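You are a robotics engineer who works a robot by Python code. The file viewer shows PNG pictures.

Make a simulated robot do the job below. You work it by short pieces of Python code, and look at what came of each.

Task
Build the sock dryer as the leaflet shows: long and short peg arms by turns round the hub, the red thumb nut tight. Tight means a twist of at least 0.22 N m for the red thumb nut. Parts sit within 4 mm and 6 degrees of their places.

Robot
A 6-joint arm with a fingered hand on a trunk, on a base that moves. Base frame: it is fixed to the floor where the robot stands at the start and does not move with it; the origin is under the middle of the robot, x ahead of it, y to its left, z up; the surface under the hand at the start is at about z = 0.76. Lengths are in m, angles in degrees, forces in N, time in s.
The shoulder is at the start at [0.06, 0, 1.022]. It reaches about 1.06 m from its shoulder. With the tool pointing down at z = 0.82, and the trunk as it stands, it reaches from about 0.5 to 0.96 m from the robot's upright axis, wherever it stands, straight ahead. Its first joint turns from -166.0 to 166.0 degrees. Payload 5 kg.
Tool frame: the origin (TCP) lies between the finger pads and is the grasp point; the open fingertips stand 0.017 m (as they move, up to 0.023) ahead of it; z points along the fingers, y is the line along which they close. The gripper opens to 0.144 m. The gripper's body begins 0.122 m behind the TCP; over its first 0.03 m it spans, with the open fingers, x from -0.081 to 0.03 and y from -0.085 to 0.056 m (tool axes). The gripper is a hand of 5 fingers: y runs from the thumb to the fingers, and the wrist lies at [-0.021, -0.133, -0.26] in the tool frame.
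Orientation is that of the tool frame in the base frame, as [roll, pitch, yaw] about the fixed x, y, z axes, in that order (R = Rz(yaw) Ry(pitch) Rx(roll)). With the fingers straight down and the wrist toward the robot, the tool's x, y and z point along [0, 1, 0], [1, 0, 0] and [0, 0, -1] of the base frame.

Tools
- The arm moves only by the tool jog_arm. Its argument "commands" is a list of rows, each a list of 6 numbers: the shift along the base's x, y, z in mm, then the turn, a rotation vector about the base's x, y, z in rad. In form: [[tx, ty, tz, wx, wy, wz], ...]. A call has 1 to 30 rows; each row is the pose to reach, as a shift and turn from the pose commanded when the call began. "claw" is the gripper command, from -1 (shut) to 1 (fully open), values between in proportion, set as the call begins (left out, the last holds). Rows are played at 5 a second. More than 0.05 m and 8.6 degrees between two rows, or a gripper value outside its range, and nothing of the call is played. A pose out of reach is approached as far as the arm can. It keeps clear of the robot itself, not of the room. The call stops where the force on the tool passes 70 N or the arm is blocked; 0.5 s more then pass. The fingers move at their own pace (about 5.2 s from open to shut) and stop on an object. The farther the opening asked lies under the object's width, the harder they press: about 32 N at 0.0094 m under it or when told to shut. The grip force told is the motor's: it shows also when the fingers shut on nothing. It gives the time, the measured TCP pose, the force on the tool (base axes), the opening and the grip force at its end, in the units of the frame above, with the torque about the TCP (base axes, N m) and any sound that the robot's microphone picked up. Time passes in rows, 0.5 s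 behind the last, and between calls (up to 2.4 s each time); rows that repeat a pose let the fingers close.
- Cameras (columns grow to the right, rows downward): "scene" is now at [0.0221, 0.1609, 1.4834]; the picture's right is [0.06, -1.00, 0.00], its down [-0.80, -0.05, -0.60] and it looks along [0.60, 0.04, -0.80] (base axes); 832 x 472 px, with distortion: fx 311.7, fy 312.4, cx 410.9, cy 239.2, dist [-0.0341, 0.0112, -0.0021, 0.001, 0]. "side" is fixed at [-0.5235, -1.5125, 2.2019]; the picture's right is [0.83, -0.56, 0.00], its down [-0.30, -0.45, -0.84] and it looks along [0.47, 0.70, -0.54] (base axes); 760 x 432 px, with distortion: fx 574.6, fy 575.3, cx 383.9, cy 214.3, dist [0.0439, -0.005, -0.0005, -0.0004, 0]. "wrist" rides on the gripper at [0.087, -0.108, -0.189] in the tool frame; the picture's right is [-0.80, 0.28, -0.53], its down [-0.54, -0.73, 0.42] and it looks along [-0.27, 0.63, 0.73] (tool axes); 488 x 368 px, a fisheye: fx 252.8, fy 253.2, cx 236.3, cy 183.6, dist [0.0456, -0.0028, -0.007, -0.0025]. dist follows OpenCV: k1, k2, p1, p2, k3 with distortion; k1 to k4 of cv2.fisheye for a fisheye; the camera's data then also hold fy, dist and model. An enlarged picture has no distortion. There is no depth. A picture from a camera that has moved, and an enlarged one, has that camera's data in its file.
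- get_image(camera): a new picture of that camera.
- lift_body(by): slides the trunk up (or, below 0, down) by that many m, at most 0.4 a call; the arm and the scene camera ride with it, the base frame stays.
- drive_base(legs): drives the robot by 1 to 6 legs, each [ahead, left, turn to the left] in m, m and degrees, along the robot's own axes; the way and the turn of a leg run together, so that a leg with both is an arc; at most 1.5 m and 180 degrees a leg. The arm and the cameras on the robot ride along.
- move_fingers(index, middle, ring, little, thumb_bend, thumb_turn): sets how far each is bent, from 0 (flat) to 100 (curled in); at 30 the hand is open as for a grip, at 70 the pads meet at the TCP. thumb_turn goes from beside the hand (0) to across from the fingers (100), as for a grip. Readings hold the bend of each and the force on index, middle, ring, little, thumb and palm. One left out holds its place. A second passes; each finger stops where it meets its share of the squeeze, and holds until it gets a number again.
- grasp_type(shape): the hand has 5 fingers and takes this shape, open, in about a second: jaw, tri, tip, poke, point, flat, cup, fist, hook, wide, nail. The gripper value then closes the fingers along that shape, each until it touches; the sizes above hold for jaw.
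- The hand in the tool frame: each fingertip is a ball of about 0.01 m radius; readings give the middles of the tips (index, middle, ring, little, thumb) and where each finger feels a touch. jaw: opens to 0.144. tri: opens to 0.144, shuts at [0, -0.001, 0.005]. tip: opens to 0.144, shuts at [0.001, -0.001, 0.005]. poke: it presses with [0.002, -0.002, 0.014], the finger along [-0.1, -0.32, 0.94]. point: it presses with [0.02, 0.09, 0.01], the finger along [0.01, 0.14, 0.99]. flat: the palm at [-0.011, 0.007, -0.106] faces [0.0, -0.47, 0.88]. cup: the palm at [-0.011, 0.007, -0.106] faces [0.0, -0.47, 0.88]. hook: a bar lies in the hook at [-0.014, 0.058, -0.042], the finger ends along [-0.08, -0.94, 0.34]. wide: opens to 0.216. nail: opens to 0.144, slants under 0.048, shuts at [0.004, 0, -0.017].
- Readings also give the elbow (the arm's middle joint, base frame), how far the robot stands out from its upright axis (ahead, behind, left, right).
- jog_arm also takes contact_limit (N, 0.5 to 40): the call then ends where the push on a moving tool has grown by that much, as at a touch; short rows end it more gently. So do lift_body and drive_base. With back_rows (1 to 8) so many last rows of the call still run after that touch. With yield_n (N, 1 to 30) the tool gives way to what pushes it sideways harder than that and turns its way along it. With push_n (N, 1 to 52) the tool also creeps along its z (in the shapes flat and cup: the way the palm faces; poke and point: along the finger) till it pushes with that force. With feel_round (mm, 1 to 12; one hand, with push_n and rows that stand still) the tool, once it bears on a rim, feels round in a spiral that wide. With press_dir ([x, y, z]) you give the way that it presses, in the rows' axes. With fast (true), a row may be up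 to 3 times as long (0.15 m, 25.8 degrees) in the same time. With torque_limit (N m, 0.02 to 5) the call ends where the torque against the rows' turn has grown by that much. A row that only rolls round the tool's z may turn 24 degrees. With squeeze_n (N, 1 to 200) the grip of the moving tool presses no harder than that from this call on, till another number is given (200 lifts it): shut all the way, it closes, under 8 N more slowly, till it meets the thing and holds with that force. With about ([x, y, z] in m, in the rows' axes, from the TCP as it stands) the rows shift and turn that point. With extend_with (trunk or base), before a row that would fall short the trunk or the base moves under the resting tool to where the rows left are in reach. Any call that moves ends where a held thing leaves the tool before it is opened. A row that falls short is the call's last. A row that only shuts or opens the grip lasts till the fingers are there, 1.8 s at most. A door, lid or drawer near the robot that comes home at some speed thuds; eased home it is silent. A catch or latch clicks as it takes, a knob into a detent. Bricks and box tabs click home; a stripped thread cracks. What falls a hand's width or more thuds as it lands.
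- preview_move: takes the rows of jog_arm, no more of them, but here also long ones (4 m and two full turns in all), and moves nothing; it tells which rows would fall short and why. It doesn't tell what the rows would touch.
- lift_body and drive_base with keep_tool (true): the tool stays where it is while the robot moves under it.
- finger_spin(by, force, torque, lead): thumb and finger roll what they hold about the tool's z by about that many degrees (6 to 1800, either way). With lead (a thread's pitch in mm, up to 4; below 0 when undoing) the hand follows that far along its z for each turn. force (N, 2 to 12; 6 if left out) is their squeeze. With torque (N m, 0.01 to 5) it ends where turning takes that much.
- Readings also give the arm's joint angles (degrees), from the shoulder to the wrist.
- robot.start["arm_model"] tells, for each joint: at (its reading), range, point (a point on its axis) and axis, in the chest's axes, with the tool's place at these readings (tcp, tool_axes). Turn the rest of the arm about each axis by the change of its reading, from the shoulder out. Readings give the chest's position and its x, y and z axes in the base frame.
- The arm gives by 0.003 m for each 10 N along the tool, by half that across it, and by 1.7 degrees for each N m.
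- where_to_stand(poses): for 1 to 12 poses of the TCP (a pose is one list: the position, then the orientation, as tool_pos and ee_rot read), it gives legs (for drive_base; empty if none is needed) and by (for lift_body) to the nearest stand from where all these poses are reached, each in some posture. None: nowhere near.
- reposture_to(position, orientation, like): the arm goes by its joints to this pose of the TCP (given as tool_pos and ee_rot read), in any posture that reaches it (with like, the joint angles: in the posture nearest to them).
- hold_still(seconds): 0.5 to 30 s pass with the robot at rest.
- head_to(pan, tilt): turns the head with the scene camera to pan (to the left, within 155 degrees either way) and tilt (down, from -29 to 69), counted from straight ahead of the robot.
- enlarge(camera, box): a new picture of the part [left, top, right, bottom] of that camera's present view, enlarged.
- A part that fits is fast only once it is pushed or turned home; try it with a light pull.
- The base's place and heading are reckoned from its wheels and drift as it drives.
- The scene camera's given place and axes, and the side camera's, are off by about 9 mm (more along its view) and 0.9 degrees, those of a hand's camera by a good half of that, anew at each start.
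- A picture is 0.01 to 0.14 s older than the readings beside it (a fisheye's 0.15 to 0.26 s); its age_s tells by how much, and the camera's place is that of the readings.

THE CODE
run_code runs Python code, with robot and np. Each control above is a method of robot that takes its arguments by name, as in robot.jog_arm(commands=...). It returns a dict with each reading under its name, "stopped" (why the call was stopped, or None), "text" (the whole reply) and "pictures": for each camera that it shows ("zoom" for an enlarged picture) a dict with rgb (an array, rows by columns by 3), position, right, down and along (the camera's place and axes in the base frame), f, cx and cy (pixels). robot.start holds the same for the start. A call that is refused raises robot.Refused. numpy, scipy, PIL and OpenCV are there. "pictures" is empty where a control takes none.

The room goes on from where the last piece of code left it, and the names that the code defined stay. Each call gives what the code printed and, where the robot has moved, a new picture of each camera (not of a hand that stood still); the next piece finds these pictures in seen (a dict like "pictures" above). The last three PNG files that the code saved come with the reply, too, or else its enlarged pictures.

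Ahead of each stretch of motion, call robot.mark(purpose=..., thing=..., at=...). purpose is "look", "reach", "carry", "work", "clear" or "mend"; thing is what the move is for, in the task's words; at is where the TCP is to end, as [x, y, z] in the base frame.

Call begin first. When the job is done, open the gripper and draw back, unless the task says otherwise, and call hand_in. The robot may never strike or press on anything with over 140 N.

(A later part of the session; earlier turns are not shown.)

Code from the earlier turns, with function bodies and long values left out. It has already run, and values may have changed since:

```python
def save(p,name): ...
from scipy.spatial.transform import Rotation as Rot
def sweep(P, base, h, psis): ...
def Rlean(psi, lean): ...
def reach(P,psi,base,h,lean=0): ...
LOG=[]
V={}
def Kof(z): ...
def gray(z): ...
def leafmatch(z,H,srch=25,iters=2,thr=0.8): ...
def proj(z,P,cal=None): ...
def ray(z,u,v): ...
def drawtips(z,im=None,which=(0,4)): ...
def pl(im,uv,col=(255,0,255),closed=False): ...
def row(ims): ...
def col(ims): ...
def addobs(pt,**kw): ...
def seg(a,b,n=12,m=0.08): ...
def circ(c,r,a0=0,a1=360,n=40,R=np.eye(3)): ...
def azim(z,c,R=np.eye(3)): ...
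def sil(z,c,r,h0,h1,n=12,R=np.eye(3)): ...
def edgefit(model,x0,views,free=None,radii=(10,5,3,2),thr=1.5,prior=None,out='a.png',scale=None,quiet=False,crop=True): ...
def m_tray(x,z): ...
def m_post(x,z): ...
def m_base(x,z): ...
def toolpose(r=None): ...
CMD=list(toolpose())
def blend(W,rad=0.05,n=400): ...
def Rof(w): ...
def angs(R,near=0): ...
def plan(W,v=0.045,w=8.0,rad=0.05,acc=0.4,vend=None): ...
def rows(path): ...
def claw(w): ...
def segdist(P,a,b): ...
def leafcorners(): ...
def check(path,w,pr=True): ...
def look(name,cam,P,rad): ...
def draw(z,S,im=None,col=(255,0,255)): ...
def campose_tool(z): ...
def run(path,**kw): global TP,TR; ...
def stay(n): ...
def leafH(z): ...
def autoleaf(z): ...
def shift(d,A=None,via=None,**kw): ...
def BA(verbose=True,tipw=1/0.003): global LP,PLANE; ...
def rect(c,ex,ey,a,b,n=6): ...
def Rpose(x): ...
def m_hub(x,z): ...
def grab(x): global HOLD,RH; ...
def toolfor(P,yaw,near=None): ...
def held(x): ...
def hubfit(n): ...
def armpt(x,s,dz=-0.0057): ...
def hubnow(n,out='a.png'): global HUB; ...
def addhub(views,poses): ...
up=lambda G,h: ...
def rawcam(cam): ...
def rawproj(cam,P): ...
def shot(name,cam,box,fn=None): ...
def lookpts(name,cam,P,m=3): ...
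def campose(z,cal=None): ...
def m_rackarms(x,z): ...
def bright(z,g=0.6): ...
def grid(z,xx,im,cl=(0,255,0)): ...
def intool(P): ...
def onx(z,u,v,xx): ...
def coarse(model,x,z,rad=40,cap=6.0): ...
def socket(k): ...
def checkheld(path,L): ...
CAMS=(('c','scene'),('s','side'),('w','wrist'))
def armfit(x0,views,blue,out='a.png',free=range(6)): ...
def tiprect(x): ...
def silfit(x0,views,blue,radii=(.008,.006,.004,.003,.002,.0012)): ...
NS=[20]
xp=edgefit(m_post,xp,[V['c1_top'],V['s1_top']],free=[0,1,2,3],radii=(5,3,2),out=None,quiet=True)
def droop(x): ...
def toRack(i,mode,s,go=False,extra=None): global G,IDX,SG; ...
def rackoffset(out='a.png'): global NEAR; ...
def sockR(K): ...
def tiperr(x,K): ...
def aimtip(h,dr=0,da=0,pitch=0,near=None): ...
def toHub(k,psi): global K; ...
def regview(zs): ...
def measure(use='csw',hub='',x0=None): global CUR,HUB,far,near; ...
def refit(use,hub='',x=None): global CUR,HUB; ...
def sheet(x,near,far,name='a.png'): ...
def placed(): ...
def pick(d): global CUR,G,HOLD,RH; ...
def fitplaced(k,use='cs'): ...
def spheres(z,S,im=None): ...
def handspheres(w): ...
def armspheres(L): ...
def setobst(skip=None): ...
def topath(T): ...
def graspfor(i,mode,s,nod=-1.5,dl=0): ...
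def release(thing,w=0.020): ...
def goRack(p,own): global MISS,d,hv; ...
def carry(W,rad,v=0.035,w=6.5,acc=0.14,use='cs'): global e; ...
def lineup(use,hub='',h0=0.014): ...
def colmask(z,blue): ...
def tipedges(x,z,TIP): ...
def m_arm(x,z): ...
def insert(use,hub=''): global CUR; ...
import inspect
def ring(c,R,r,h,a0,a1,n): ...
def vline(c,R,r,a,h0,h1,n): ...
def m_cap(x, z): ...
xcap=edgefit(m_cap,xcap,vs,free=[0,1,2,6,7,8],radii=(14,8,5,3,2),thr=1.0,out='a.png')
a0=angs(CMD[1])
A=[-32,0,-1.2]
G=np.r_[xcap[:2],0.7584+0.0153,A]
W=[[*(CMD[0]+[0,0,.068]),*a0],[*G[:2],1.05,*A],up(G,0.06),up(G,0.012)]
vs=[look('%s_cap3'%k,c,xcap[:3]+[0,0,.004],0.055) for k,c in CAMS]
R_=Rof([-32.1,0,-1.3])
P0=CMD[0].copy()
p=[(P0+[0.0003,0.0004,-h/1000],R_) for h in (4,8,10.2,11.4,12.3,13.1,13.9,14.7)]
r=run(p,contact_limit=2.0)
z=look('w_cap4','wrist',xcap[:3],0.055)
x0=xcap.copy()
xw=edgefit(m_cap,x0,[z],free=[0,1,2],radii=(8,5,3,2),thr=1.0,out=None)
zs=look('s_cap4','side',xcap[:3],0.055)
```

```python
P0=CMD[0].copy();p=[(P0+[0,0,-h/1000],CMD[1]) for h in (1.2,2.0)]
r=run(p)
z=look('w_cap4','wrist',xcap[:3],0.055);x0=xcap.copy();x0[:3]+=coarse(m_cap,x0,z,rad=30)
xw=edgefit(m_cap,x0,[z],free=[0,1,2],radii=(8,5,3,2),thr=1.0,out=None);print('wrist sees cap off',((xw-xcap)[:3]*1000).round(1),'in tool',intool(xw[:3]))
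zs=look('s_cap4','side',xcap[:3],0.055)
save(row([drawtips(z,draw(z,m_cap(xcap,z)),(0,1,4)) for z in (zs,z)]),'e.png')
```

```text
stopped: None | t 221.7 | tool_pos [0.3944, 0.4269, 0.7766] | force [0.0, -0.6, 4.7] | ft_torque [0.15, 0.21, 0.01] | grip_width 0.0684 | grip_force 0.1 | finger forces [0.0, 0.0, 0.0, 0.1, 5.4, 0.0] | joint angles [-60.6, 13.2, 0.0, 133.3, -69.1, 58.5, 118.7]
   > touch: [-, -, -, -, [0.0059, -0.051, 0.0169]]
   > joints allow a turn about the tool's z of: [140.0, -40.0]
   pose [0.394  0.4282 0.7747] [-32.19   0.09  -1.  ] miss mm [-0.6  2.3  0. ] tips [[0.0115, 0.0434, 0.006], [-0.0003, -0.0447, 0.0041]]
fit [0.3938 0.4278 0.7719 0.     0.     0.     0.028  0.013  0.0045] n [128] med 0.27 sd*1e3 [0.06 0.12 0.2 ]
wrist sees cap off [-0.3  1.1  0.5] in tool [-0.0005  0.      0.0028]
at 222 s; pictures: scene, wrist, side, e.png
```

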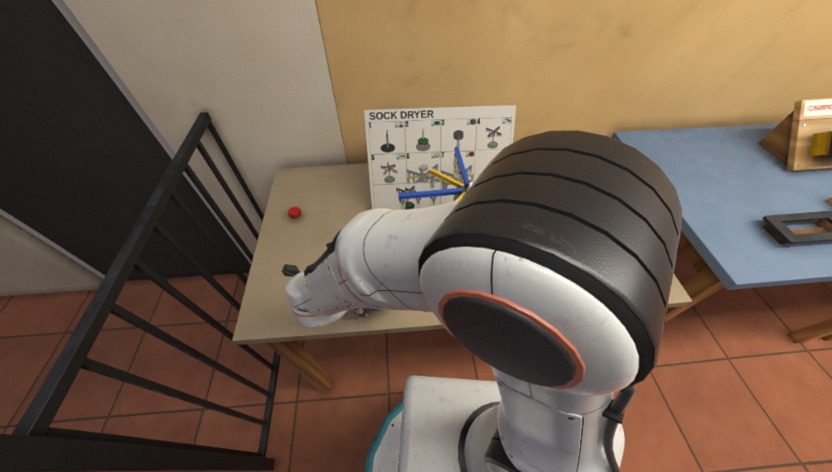

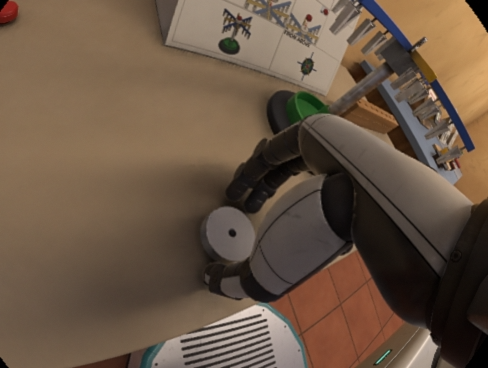

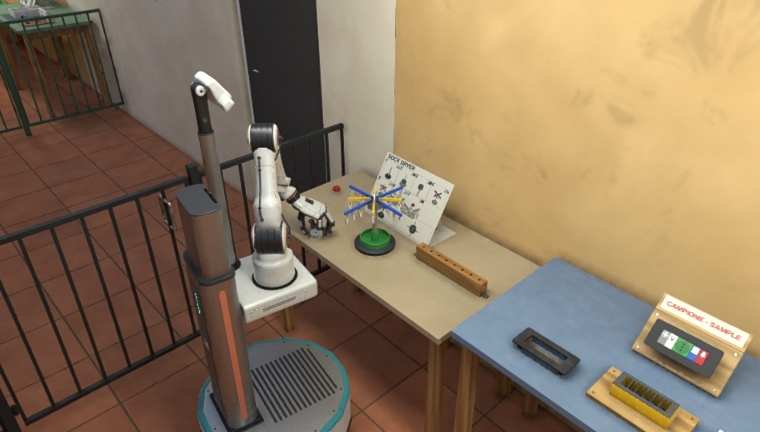

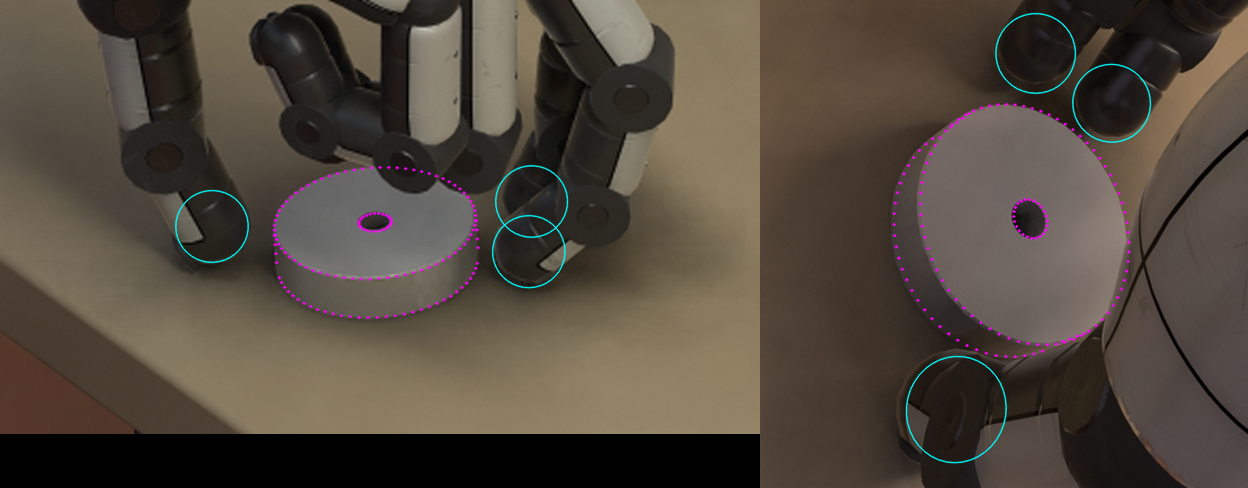

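```python
for i,l in enumerate(LOG[:26]):
    print(i,l['t'],l.get('tool_pos'),'F',l.get('force'),l.get('mean force'),'w',l.get('grip_width'),l.get('grip_force'),l.get('finger forces'),l.get('bend'),[s for s in l['text'].split('\n') if s.startswith('touch') or s.startswith('sound')],l['stopped'])
print([k for k in V if 'hub' in k][:24])
save(row([V[k]['rgb'] for k in ['w11_hub','w12_hub','w13_hub'] if k in V]),'a.png')
```

```text
0 1.7 [0.5315, -0.0193, 1.0685] F [-0.4, 0.6, -0.4] None w 0.1438 0.0 [0.1, 0.0, 0.0, 0.1, 0.0, 0.0] [30.0, 30.0, 30.0, 30.0, 30.0, 97.0] [] None
1 7.5 [0.515, 0.6365, 0.8421] F [0.6, 0.5, 0.3] None w 0.0572 0.0 [0.1, 0.0, 0.1, 0.1, 0.0, 0.0] [54.0, 93.0, 95.0, 96.0, 54.0, 100.0] [] None
2 8.8 [0.5143, 0.6386, 0.7965] F [-0.1, 0.8, 0.0] None w 0.0572 0.0 [0.0, 0.1, 0.0, 0.0, 0.0, 0.1] [54.0, 93.0, 95.0, 96.0, 54.0, 100.0] [] None
3 9.7 [0.5144, 0.6413, 0.7973] F [-0.4, -0.6, -0.5] None w 0.0424 0.1 [0.0, 0.1, 0.1, 0.0, 0.2, 0.0] [58.0, 93.0, 95.0, 96.0, 58.0, 100.0] [] None
4 10.6 [0.5143, 0.6411, 0.7968] F [0.3, 0.2, 0.3] [0.26, -0.71, 0.18] w 0.031 15.0 [11.5, 0.0, 0.0, 0.1, 11.5, 0.0] [62.0, 95.0, 97.0, 98.0, 62.0, 100.0] ['touch: [[0.0007, 0.0166, 0.0054], -, -, -, [-0.0007, -0.0159, 0.0037]]'] None
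5 14.9 [0.5721, 0.2172, 1.068] F [0.3, 0.4, -0.3] None w 0.0308 15.0 [12.7, 0.0, 0.0, 0.0, 12.7, 0.1] [62.0, 100.0, 100.0, 100.0, 62.0, 100.0] ['touch: [[0.0002, 0.0167, 0.0048], -, -, -, [0.0001, -0.0168, 0.0044]]'] None
6 17.2 [0.5728, 0.2194, 0.9919] F [0.1, 0.5, 0.0] None w 0.0309 14.9 [12.9, 0.0, 0.0, 0.1, 12.7, 0.0] [62.0, 100.0, 100.0, 100.0, 62.0, 100.0] ['touch: [[0.0013, 0.0178, 0.0051], -, -, -, [0.0002, -0.0157, 0.0037]]'] None
7 25.1 [0.573, 0.2181, 0.8184] F [-1.0, -0.4, 0.1] None w 0.0317 14.7 [13.3, 0.0, 0.0, 0.0, 13.7, 0.0] [62.0, 100.0, 100.0, 100.0, 62.0, 100.0] ['touch: [[0.0007, 0.0175, 0.0051], -, -, -, [-0.0002, -0.0162, 0.0028]]'] stopped in row 28: the force on the tool changed by as much as was asked; the commanded pose now lies on the row's line, as far along as the tool got
8 26.4 [0.5729, 0.2181, 0.8183] F [1.1, -0.2, 0.0] None w 0.0317 15.1 [13.7, 0.1, 0.0, 0.0, 13.3, 0.1] [62.0, 100.0, 100.0, 100.0, 62.0, 100.0] ['touch: [[0.0011, 0.0169, 0.0052], -, -, -, [0.0, -0.0157, 0.0029]]'] stopped in row 4: the force on the tool changed by as much as was asked; the commanded pose now lies on the row's line, as far along as the tool got
9 28.4 [0.5728, 0.2182, 0.8182] F [0.1, 0.3, 1.1] [0.22, 0.03, 0.23] w 0.0763 0.0 [0.0, 0.1, 0.0, 0.0, 0.0, 0.0] [48.0, 93.0, 95.0, 96.0, 48.0, 100.0] [] None
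10 34.2 [0.8092, 0.6081, 0.8305] F [-1.4, 0.0, -0.2] None w 0.0763 0.2 [0.0, 0.0, 0.0, 0.0, 0.1, 0.0] [48.0, 93.0, 95.0, 96.0, 48.0, 100.0] [] None
11 35.9 [0.8061, 0.607, 0.7869] F [-0.7, 0.4, -0.2] None w 0.0763 0.0 [0.0, 0.1, 0.0, 0.0, 0.0, 0.0] [48.0, 93.0, 95.0, 96.0, 48.0, 100.0] [] None
12 37.6 [0.806, 0.607, 0.7869] F [0.0, 0.4, 1.0] [0.12, -0.07, -0.18] w 0.0537 20.2 [18.5, 0.0, 0.0, 0.0, 18.5, 0.1] [55.0, 97.0, 98.0, 100.0, 55.0, 100.0] ['touch: [[-0.001, 0.0286, 0.0046], -, -, -, [0.0002, -0.0297, 0.0038]]'] None
13 42.8 [0.5745, 0.2182, 1.0509] F [-0.6, 0.1, -0.9] None w 0.0522 19.6 [18.3, 0.0, 0.0, 0.0, 18.3, 0.0] [55.0, 100.0, 100.0, 100.0, 55.0, 100.0] ['touch: [[0.0012, 0.0288, 0.0059], -, -, -, [-0.0006, -0.0296, 0.0038]]'] None
14 45.2 [0.5734, 0.2198, 1.0168] F [0.2, 0.1, -1.1] None w 0.0518 20.3 [18.7, 0.0, 0.0, 0.0, 18.7, 0.0] [55.0, 100.0, 100.0, 100.0, 55.0, 100.0] ['touch: [[-0.0002, 0.029, 0.005], -, -, -, [0.0014, -0.0299, 0.0039]]'] None
15 47.7 [0.573, 0.2204, 0.9836] F [-1.7, 1.4, 3.3] None w 0.0519 19.7 [18.9, 0.1, 0.1, 0.0, 19.9, 0.0] [55.0, 100.0, 100.0, 100.0, 55.0, 100.0] ['touch: [[-0.0015, 0.029, 0.0047], -, -, -, [-0.0016, -0.0301, 0.0038]]'] None
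16 49.4 [0.5741, 0.2199, 0.9816] F [-0.2, 0.0, 0.1] [-0.13, 0.43, 0.85] w 0.0756 0.0 [0.1, 0.0, 0.0, 0.0, 0.1, 0.0] [49.0, 93.0, 96.0, 97.0, 48.0, 100.0] [] None
17 51.6 [0.5908, 0.1279, 1.0621] F [-0.1, -0.9, -0.9] None w 0.0756 0.0 [0.0, 0.0, 0.1, 0.0, 0.0, 0.0] [49.0, 93.0, 95.0, 96.0, 48.0, 100.0] [] None
18 52.5 [0.5893, 0.1272, 1.0619] F [-0.2, 0.1, 0.3] None w 0.1321 0.1 [0.0, 0.0, 0.0, 0.0, 0.0, 0.1] [31.0, 35.0, 95.0, 96.0, 33.0, 97.0] [] None
19 67.1 [0.65, -0.1139, 0.8583] F [-0.2, 0.1, 0.6] None w 0.0197 0.1 [0.1, 0.0, 0.0, 0.1, 0.0, 0.1] [64.0, 64.0, 95.0, 96.0, 65.0, 100.0] [] None
20 68.8 [0.6127, -0.1182, 0.8305] F [0.6, 0.2, 0.4] None w 0.0197 0.1 [0.0, 0.0, 0.0, 0.1, 0.1, 0.0] [64.0, 64.0, 95.0, 96.0, 65.0, 100.0] [] None
21 70.3 [0.6118, -0.1183, 0.8323] F [0.3, -0.7, -0.6] [0.24, 0.01, 0.16] w 0.0063 16.3 [7.8, 6.7, 0.1, 0.0, 14.2, 0.0] [68.0, 69.0, 99.0, 100.0, 68.0, 100.0] ['touch: [[0.0134, 0.0047, 0.0063], [-0.0125, 0.0051, 0.0058], -, -, [0.0001, -0.005, 0.0036]]'] None
22 75.0 [0.5914, 0.1075, 1.0289] F [0.1, 0.0, 0.2] None w 0.0064 15.6 [7.7, 7.2, 0.0, 0.0, 14.9, 0.1] [69.0, 69.0, 100.0, 100.0, 68.0, 100.0] ['touch: [[0.0121, 0.0042, 0.0051], [-0.0119, 0.005, 0.005], -, -, [0.0002, -0.0047, 0.0039]]'] None
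23 76.3 [0.5939, 0.108, 1.0204] F [0.5, 0.7, 0.0] None w 0.0064 16.2 [7.8, 7.2, 0.1, 0.0, 15.0, 0.0] [69.0, 69.0, 100.0, 100.0, 68.0, 100.0] ['touch: [[0.0129, 0.0045, 0.0051], [-0.012, 0.0048, 0.0054], -, -, [-0.0007, -0.0049, 0.0045]]'] None
24 78.3 [0.5951, 0.1082, 0.9942] F [0.1, 0.2, 0.1] None w 0.0064 16.2 [7.6, 7.2, 0.1, 0.1, 14.9, 0.1] [69.0, 69.0, 100.0, 100.0, 68.0, 100.0] ['touch: [[0.0138, 0.0039, 0.0049], [-0.0124, 0.0053, 0.0048], -, -, [0.0009, -0.0042, 0.0044]]'] None
25 79.8 [0.5948, 0.1082, 0.9941] F [0.2, 0.5, 0.3] [0.09, 0.05, -0.09] w 0.0198 0.0 [0.0, 0.0, 0.0, 0.0, 0.0, 0.0] [64.0, 65.0, 96.0, 97.0, 64.0, 100.0] [] None
['c1_hub', 'w1_hub', 's9_hub', 'c9_hub', 'w10_hub', 'w11_hub', 'c12_hub', 's12_hub', 'w12_hub', 'c13_hub', 's13_hub', 'w13_hub', 'c14_hub', 's14_hub', 'w14_hub', 'c15_hub', 's15_hub', 'w15_hub', 'c16_hub', 's16_hub', 'w16_hub', 'c23_hub', 's23_hub', 'c27_hub']
at 222 s; pictures: a.png
```

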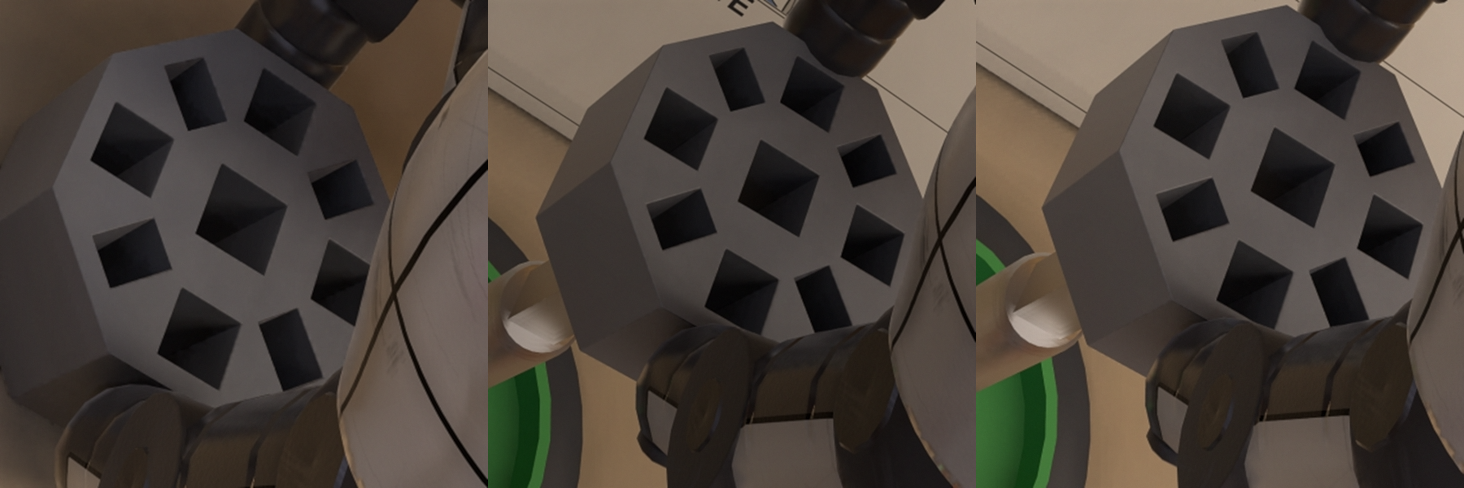

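```python
a0=angs(CMD[1]);p=[(CMD[0]+[0,0,-0.0003],Rof([a0[0],0,0.1]))]
r=run(p*2,claw=-1,squeeze_n=12);print(r['fingertips'])
def capinhand(name,x=None,out='a.png',free=[0,1,2,3,4]):
    x=xcap if x is None else x
    z=look(name,'wrist',x[:3],0.045);x0=x.copy();x0[:3]+=coarse(m_cap,x0,z,rad=30)
    xw=edgefit(m_cap,x0,[z],free=free,radii=(8,5,3,2),thr=1.0,out=None,quiet=True);print('top in tool',(intool(xw[:3])*1000).round(1),'axis in tool',np.degrees(CMD[1].T@Rpose(xw)[:,2])[:2].round(1),'tilt',np.degrees(xw[3:5]).round(1))
    zs=look(name+'s','side',x[:3],0.055)
    save(row([draw(z,m_cap(xw,z)) for z in (zs,z)]),out);return xw
xw=capinhand('w_cap5',out='b.png')
```

```text
stopped: None | t 222.6 | tool_pos [0.3932, 0.4272, 0.7781] | force [0.2, 0.0, 5.4] | ft_torque [0.0, 0.08, -0.02] | grip_width 0.0485 | grip_force 0.0 | finger forces [0.5, 3.6, 0.1, 0.0, 5.0, 0.1] | joint angles [-59.9, 12.9, 0.0, 133.2, -67.7, 57.5, 117.4]
   > touch: [[0.0181, 0.0358, 0.0178], [-0.0149, 0.0277, 0.0126], -, -, [0.0027, -0.0399, 0.0143]]
   > joints allow a turn about the tool's z of: [140.0, -40.0]
   pose [0.395  0.4283 0.775 ] [-32.1    0.1   -0.01] miss mm [1.  0.  0.6] tips [[0.0124, 0.0341, 0.0059], [-0.0002, -0.039, 0.0058]]
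[[0.0124, 0.0341, 0.0059], [-0.0127, 0.0329, 0.0063], [-0.0349, -0.0105, -0.0789], [-0.0509, -0.0118, -0.088], [-0.0002, -0.039, 0.0058]]
top in tool [-0.5 -1.4  1.4] axis in tool [0.5 0.7] tilt [0.  0.8]
at 223 s; pictures: scene, wrist, side, b.png
```

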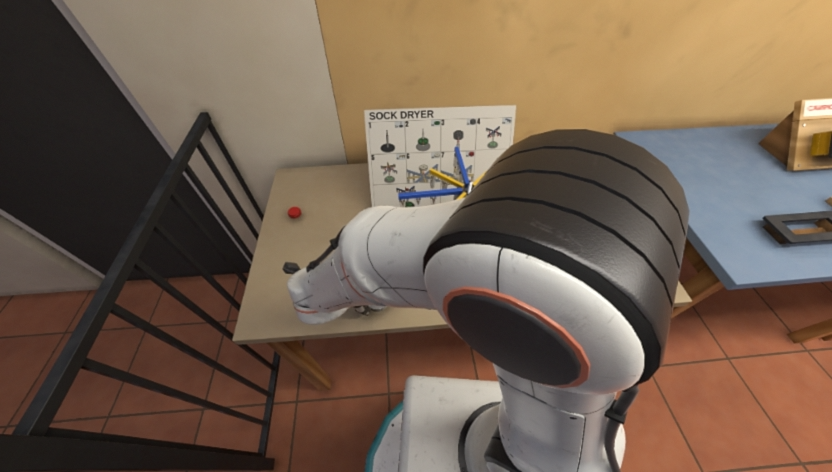

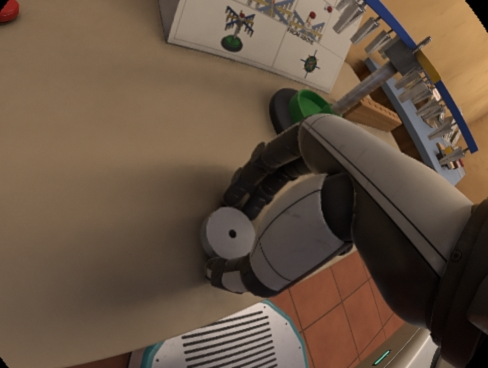

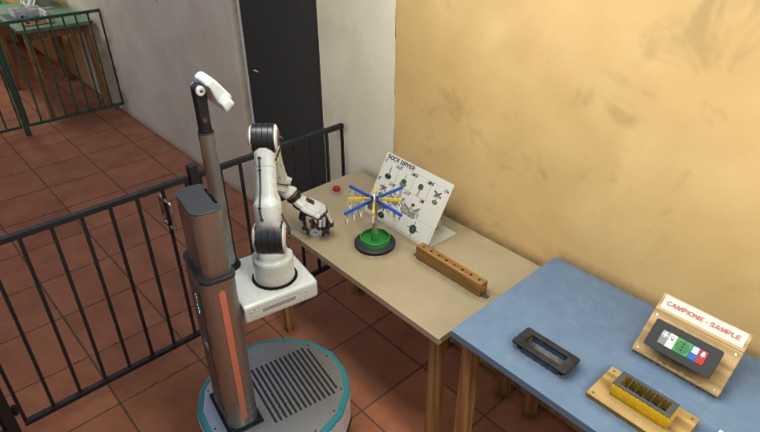

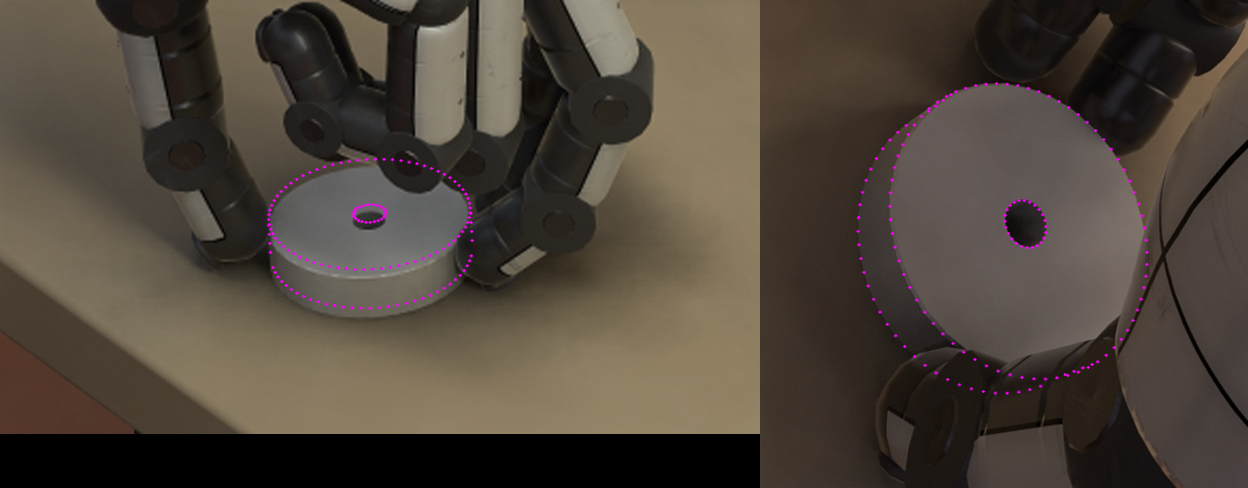

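```python
r=robot.get_image(camera='wrist');print(r['text'])
```

```text
taken
at 223 s; pictures: none, as the robot has not moved
```

```python
r=run(stay(1),claw=-1,squeeze_n=12);print(r['fingertips'])
xw=capinhand('w_cap6',out='c.png')
```

```text
stopped: None | t 223.3 | tool_pos [0.3932, 0.4271, 0.7776] | force [-1.2, 0.8, 4.1] | ft_torque [0.02, -0.05, 0.0] | grip_width 0.046 | grip_force 11.9 | finger forces [8.8, 6.5, 0.0, 0.0, 12.9, 0.0] | joint angles [-59.9, 13.0, 0.0, 133.2, -67.8, 57.5, 117.6]
   > mean force: [0.22, 0.1, 4.52]
   > touch: [[0.0124, 0.0248, 0.0102], [-0.0102, 0.0232, 0.0053], -, -, [-0.001, -0.0307, 0.0057]]
   > joints allow a turn about the tool's z of: [140.0, -40.0]
   pose [0.3942 0.4275 0.7753] [-31.99  -0.04   0.12] miss mm [-0.8 -0.8  0.4] tips [[0.0129, 0.0311, 0.0058], [-0.0001, -0.0379, 0.0043]]
[[0.0129, 0.0311, 0.0058], [-0.0122, 0.032, 0.0059], [-0.0348, -0.0103, -0.0824], [-0.0513, -0.0107, -0.0917], [-0.0001, -0.0379, 0.0043]]
top in tool [-0.8 -1.7  1.7] axis in tool [0.1 0.7] tilt [0.3 0.8]
at 223 s; pictures: scene, wrist, side, c.png
```

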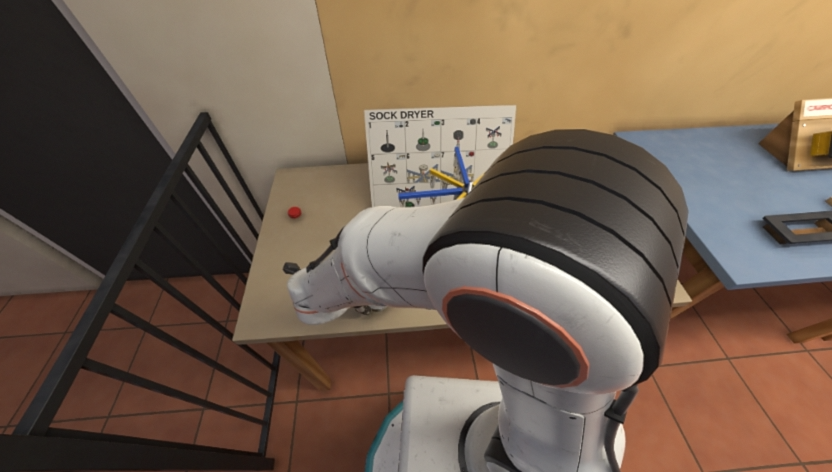

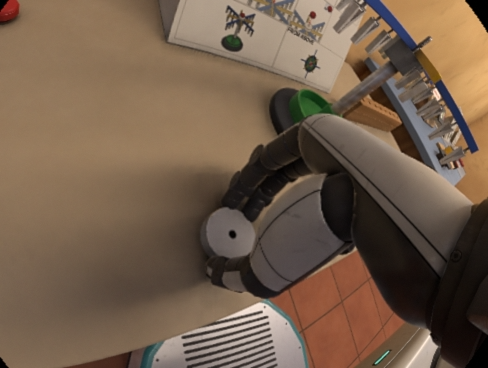

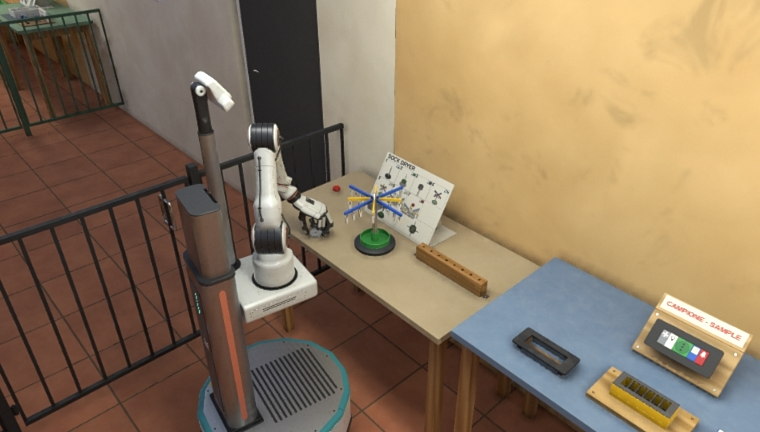

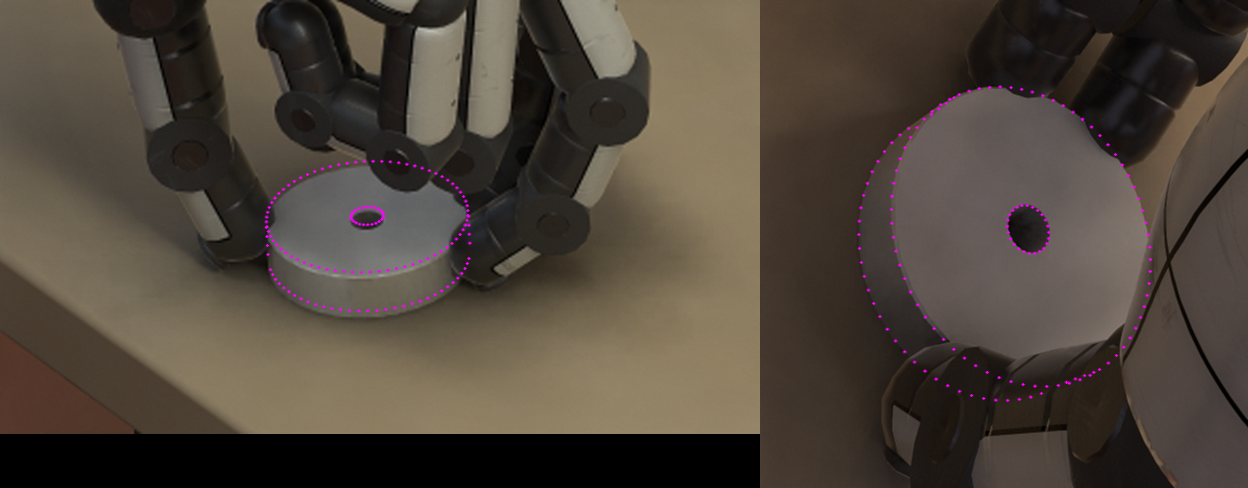

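```python
robot.mark(purpose='carry',thing='white cap',at=[0.574,0.224,1.01])
P0=CMD[0].copy();p=[(P0+[0,0,h/1000],CMD[1]) for h in (3,8,14,20,24)]
r=run(p);print(r['fingertips'])
x0=xw.copy();x0[2]+=0.023
xw=capinhand('w_cap7',x0,out='d.png')
```

```text
stopped: None | t 224.6 | tool_pos [0.393, 0.4252, 0.7993] | force [-0.1, 0.5, -0.2] | ft_torque [0.01, -0.02, 0.03] | grip_width 0.0464 | grip_force 11.9 | finger forces [5.6, 7.3, 0.0, 0.0, 12.2, 0.0] | joint angles [-59.8, 9.8, 0.0, 133.0, -66.3, 60.1, 113.1]
   > touch: [[0.0098, 0.0224, 0.0047], [-0.0105, 0.0238, 0.0064], -, -, [-0.0012, -0.0292, 0.004]]
   > joints allow a turn about the tool's z of: [140.0, -40.0]
   pose [0.3949 0.4258 0.7976] [-32.07  -0.12   0.05] miss mm [ 0.7 -1.7 -1.7] tips [[0.0123, 0.0308, 0.0047], [-0.0001, -0.0379, 0.0043]]
[[0.0123, 0.0308, 0.0047], [-0.0122, 0.032, 0.0059], [-0.0357, -0.007, -0.0921], [-0.0516, -0.0071, -0.1007], [-0.0001, -0.0379, 0.0043]]
top in tool [-0.5 -2.   0.7] axis in tool [-0.1  1.5] tilt [0.8 1.3]
at 225 s; pictures: scene, wrist, side, d.png
```

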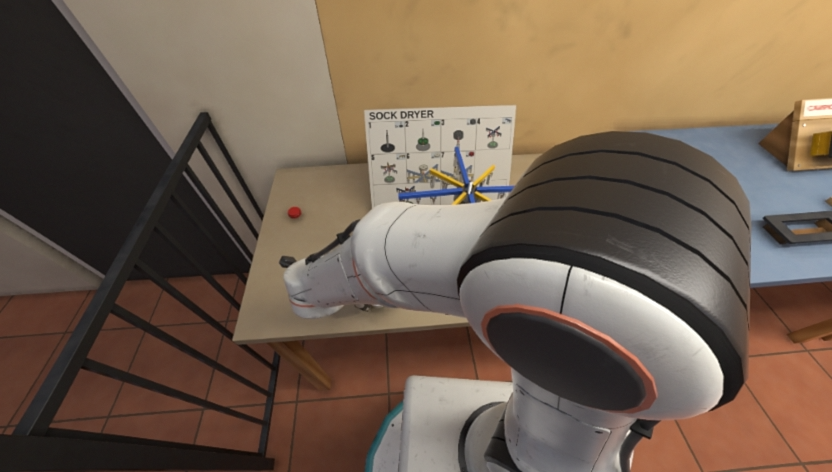

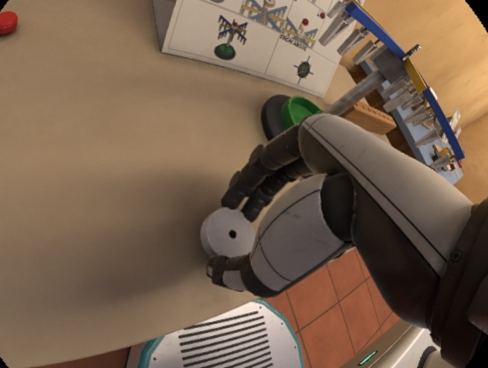

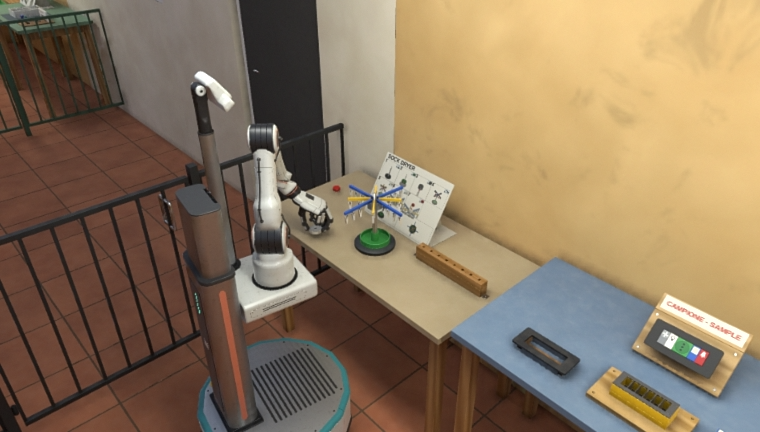

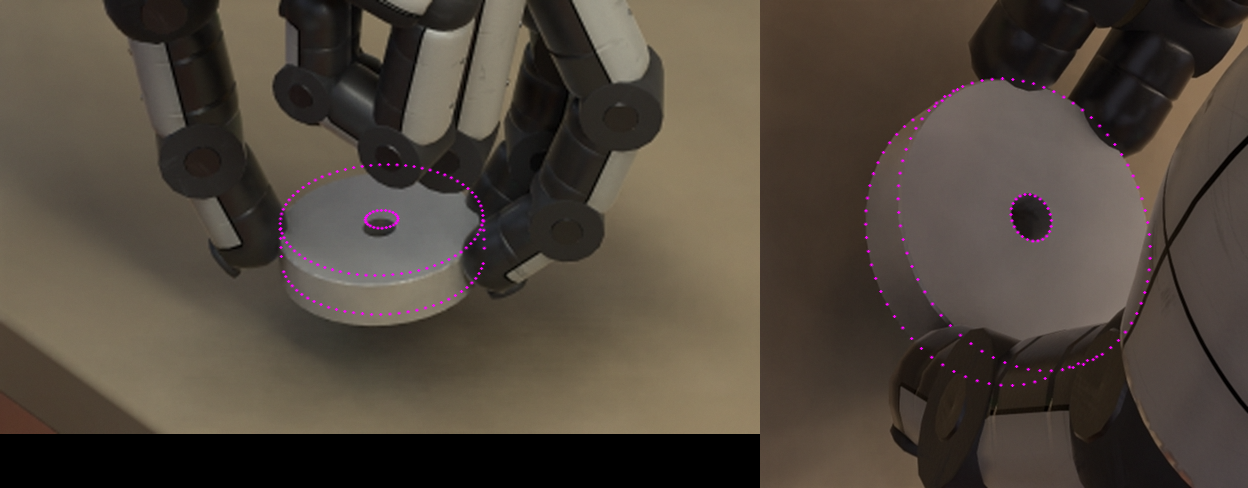

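```python
CAP=xcap.copy();HOLD=np.array([-0.0006,-0.002,0.0025]);RH=np.diag([1.,-1,-1])
def aimcap(h,psi,c=None,tilt=(0,0)):
    # h: underside of the held part over the stud top
    c=xp[:2] if c is None else c
    Rt=Rof([psi,0,0]);ax=Rt@RH[:,2];want=Rot.from_rotvec([*tilt,0]).apply([0,0,1.]);v=np.cross(ax,want);Rt=Rot.from_rotvec(v).as_matrix()@Rt
    return np.r_[np.r_[c,xp[2]+h+THK]-Rt@HOLD,angs(Rt,psi)]
THK=0.013;T=aimcap(0.008,31);a0=angs(CMD[1]);print(T)
W=[[0.445,0.415,1.07,-5,0,0],up(T,0.026),T]
p=plan(W,v=0.03,w=5.5,rad=[0.09,0.025],acc=0.12);b,Q=check(p,0.048);txt=robot.preview_move(commands=rows(p))['text'].split('\n')[0];print(txt)
print(np.array([q[0] for q in p]).round(3))
if txt.startswith('every') and len(p)<30 and min(v[0] for v in b.values())>0.015:
    r=run(p+p[-1:])
    NS[0]+=1;near=[look('%s%d_n'%(k,NS[0]),c,xp[:3],0.045) for k,c in CAMS];x=held(CAP)
    save(row([draw(z,m_post(xp,z),draw(z,m_cap(x,z)),(0,255,255)) for z in near]),'e.png')
```

```text
[ 0.5751  0.2249  1.0407 31.      0.      0.    ]
rows 23 clear {'post': (26, 22, 0), 'table': (29, 0, 12), 'hub': (29, 22, 0), 'p6': (42, 22, 0), 'p4': (35, 22, 0), 'p4_0': (69, 22, 0), 'p0': (33, 22, 27), 'p0_0': (60, 22, 29), 'p0_1': (78, 22, 30), 'p2': (40, 22, 12), 'p2_0': (75, 22, 12), 'p2_1': (65, 7, 34), 'p2_2': (48, 7, 34), 'p1': (33, 22, 12), 'p1_0': (55, 22, 12), 'p1_1': (75, 22, 12), 'p3': (42, 22, 0), 'p3_0': (73, 22, 0), 'p3_1': (73, 5, 61), 'p7': (40, 22, 27), 'p7_0': (66, 22, 27), 'p5': (35, 22, 0), 'p5_0': (60, 22, 0)} q end [  2.  -9. 115.  14.  52. -61.] max dq [ 7.1  3.3  2.2 10.5  4.7 16. ] err 0.1 min sv 0.078
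every row is in reach
[[0.396 0.426 0.804]
 [0.398 0.425 0.813]
 [0.4   0.425 0.826]
 [0.403 0.424 0.842]
 [0.407 0.423 0.861]
 [0.411 0.422 0.884]
 [0.416 0.421 0.911]
 [0.421 0.42  0.94 ]
 [0.426 0.419 0.969]
 [0.432 0.417 0.997]
 [0.441 0.411 1.025]
 [0.454 0.397 1.048]
 [0.47  0.377 1.062]
 [0.486 0.354 1.068]
 [0.503 0.33  1.069]
 [0.52  0.306 1.068]
 [0.535 0.284 1.068]
 [0.548 0.264 1.067]
 [0.559 0.248 1.067]
 [0.568 0.235 1.064]
 [0.573 0.227 1.056]
 [0.575 0.225 1.047]
 [0.575 0.225 1.041]]
stopped: None | t 229.6 | tool_pos [0.5744, 0.2255, 1.0425] | force [-0.3, 0.1, 0.4] | ft_torque [-0.01, 0.0, 0.0] | grip_width 0.0453 | grip_force 12.0 | finger forces [5.0, 7.6, 0.1, 0.0, 12.4, 0.0] | joint angles [2.0, -8.7, 0.0, 114.4, 13.5, 53.0, -61.6]
   > touch: [[0.0104, 0.0225, 0.0055], [-0.0107, 0.0237, 0.005], -, -, [-0.0009, -0.0292, 0.0039]]
   > joints allow a turn about the tool's z of: [170.0, -90.0]
   pose [0.5742 0.2263 1.0406] [31.16  0.11 -0.01] miss mm [-0.9  1.4 -0.2] tips [[0.0123, 0.031, 0.0061], [0.001, -0.0382, 0.0042]]
at 230 s; pictures: scene, wrist, side
```

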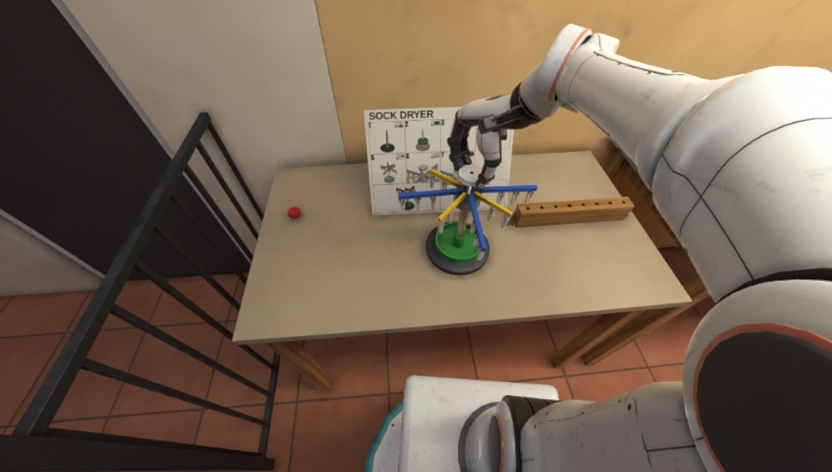

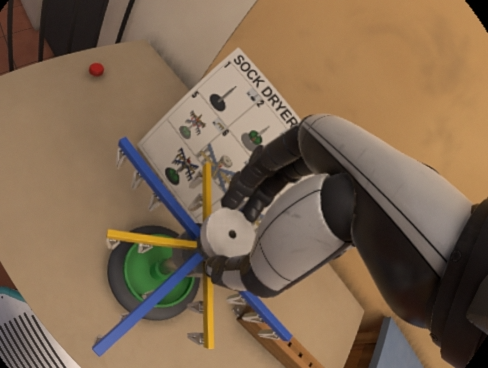

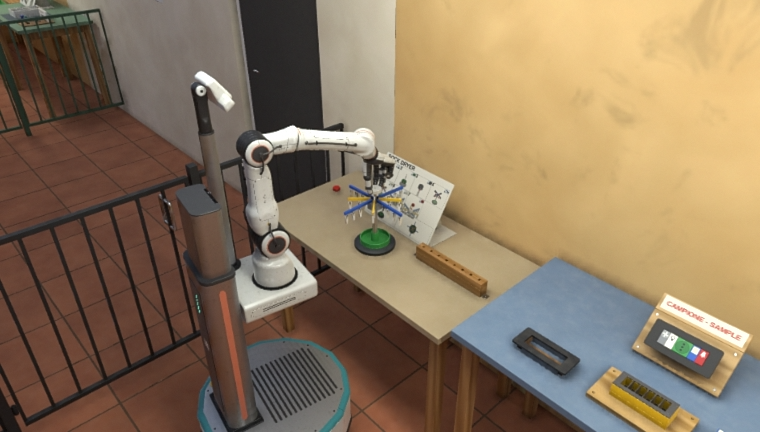

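```python
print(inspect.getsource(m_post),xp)
def m_stud(x,z):
    return np.vstack([sil(z,x[:3],0.004,-0.034,-0.002,30),circ(x[:3],0.0031,n=20)])
def meascap(out='a.png',x=None,free=[0,1,2,3,4]):
    global near,CAP
    NS[0]+=1;x=held(CAP) if x is None else x;near=[look('%s%d_n'%(k,NS[0]),c,(xp[:3]+x[:3])/2-[0,0,.012],0.04) for k,c in CAMS]
    y=edgefit(m_cap,x,near[:2],free=free,radii=(12,8,5,3,2),thr=1.0,out=None)
    B=y[:3]-Rpose(y)[:,2]*THK;print('moved vs predicted',((y-x)[:3]*1000).round(1),'underside vs stud top',((B-xp[:3])*1000).round(2),'tilt',np.degrees(y[3:5]).round(2))
    ims=[draw(z,m_stud(xp,z),draw(z,m_cap(y,z)),(0,255,255)) for z in near]
    save(col([row(ims[:2]),ims[2]]),out);return y
y=meascap()
```

```text
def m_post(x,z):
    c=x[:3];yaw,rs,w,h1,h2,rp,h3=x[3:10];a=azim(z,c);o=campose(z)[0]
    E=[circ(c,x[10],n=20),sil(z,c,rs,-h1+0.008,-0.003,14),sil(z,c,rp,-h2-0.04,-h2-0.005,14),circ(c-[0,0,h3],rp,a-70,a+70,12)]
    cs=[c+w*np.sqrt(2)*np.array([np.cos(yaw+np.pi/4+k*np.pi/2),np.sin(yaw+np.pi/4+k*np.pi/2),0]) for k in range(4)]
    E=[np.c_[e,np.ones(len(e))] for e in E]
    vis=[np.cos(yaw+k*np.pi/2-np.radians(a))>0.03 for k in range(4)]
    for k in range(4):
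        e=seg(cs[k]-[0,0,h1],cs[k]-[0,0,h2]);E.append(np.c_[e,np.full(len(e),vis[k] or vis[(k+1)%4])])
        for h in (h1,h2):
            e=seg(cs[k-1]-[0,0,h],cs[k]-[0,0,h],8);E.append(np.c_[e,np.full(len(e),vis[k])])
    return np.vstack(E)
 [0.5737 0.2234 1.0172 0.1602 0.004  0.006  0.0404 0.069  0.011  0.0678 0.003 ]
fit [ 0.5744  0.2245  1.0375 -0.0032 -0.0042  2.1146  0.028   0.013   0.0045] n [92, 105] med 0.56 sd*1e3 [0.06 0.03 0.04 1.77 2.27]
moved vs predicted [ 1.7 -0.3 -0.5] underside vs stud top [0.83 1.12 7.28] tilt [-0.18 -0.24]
at 230 s; pictures: a.png
```

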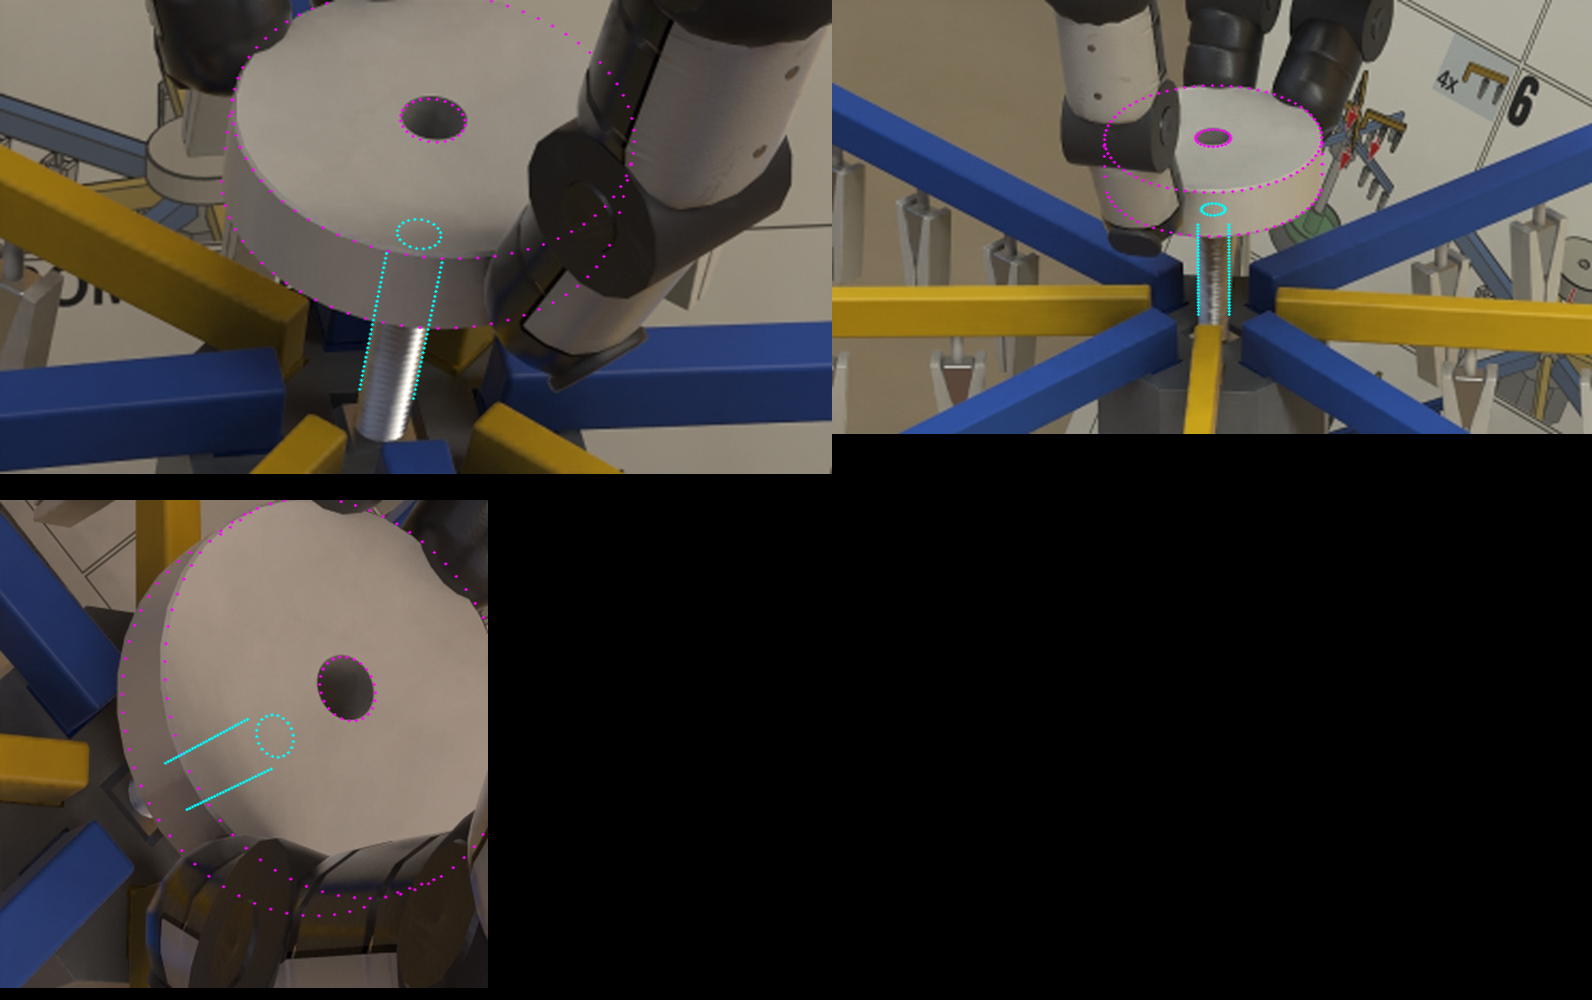

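```python
CAP=y;grab(CAP);B=CAP[:3]-Rpose(CAP)[:,2]*THK;d=xp[:3]-B;P0=CMD[0].copy()
p=[(P0+[d[0],d[1],-0.003],CMD[1]),(P0+[d[0],d[1],d[2]+0.002],CMD[1])]
r=run(p+p[-1:]);y=meascap('b.png')
```

```text
stopped: None | t 230.3 | tool_pos [0.5739, 0.2232, 1.0385] | force [0.3, -0.1, -0.3] | ft_torque [0.01, 0.01, 0.0] | grip_width 0.0459 | grip_force 12.3 | finger forces [5.0, 8.1, 0.0, 0.0, 12.8, 0.0] | joint angles [2.2, -8.7, 0.0, 115.1, 14.1, 52.3, -62.0]
   > touch: [[0.01, 0.0232, 0.006], [-0.0111, 0.024, 0.0056], -, -, [-0.0021, -0.0298, 0.0038]]
   > joints allow a turn about the tool's z of: [180.0, -90.0]
   pose [0.5734 0.2253 1.0353] [31.05 -0.14 -0.06] miss mm [0.1 0.1 0.1] tips [[0.0123, 0.031, 0.0061], [-0.0005, -0.0381, 0.0035]]
fit [ 0.5737  0.223   1.0327 -0.0198 -0.0193  2.1128  0.028   0.013   0.0045] n [102, 107] med 0.64 sd*1e3 [0.06 0.03 0.05 1.91 1.47]
moved vs predicted [ 0.  -0.4  0.4] underside vs stud top [ 0.28 -0.61  2.51] tilt [-1.13 -1.1 ]
at 230 s; pictures: scene, wrist, side, b.png
```

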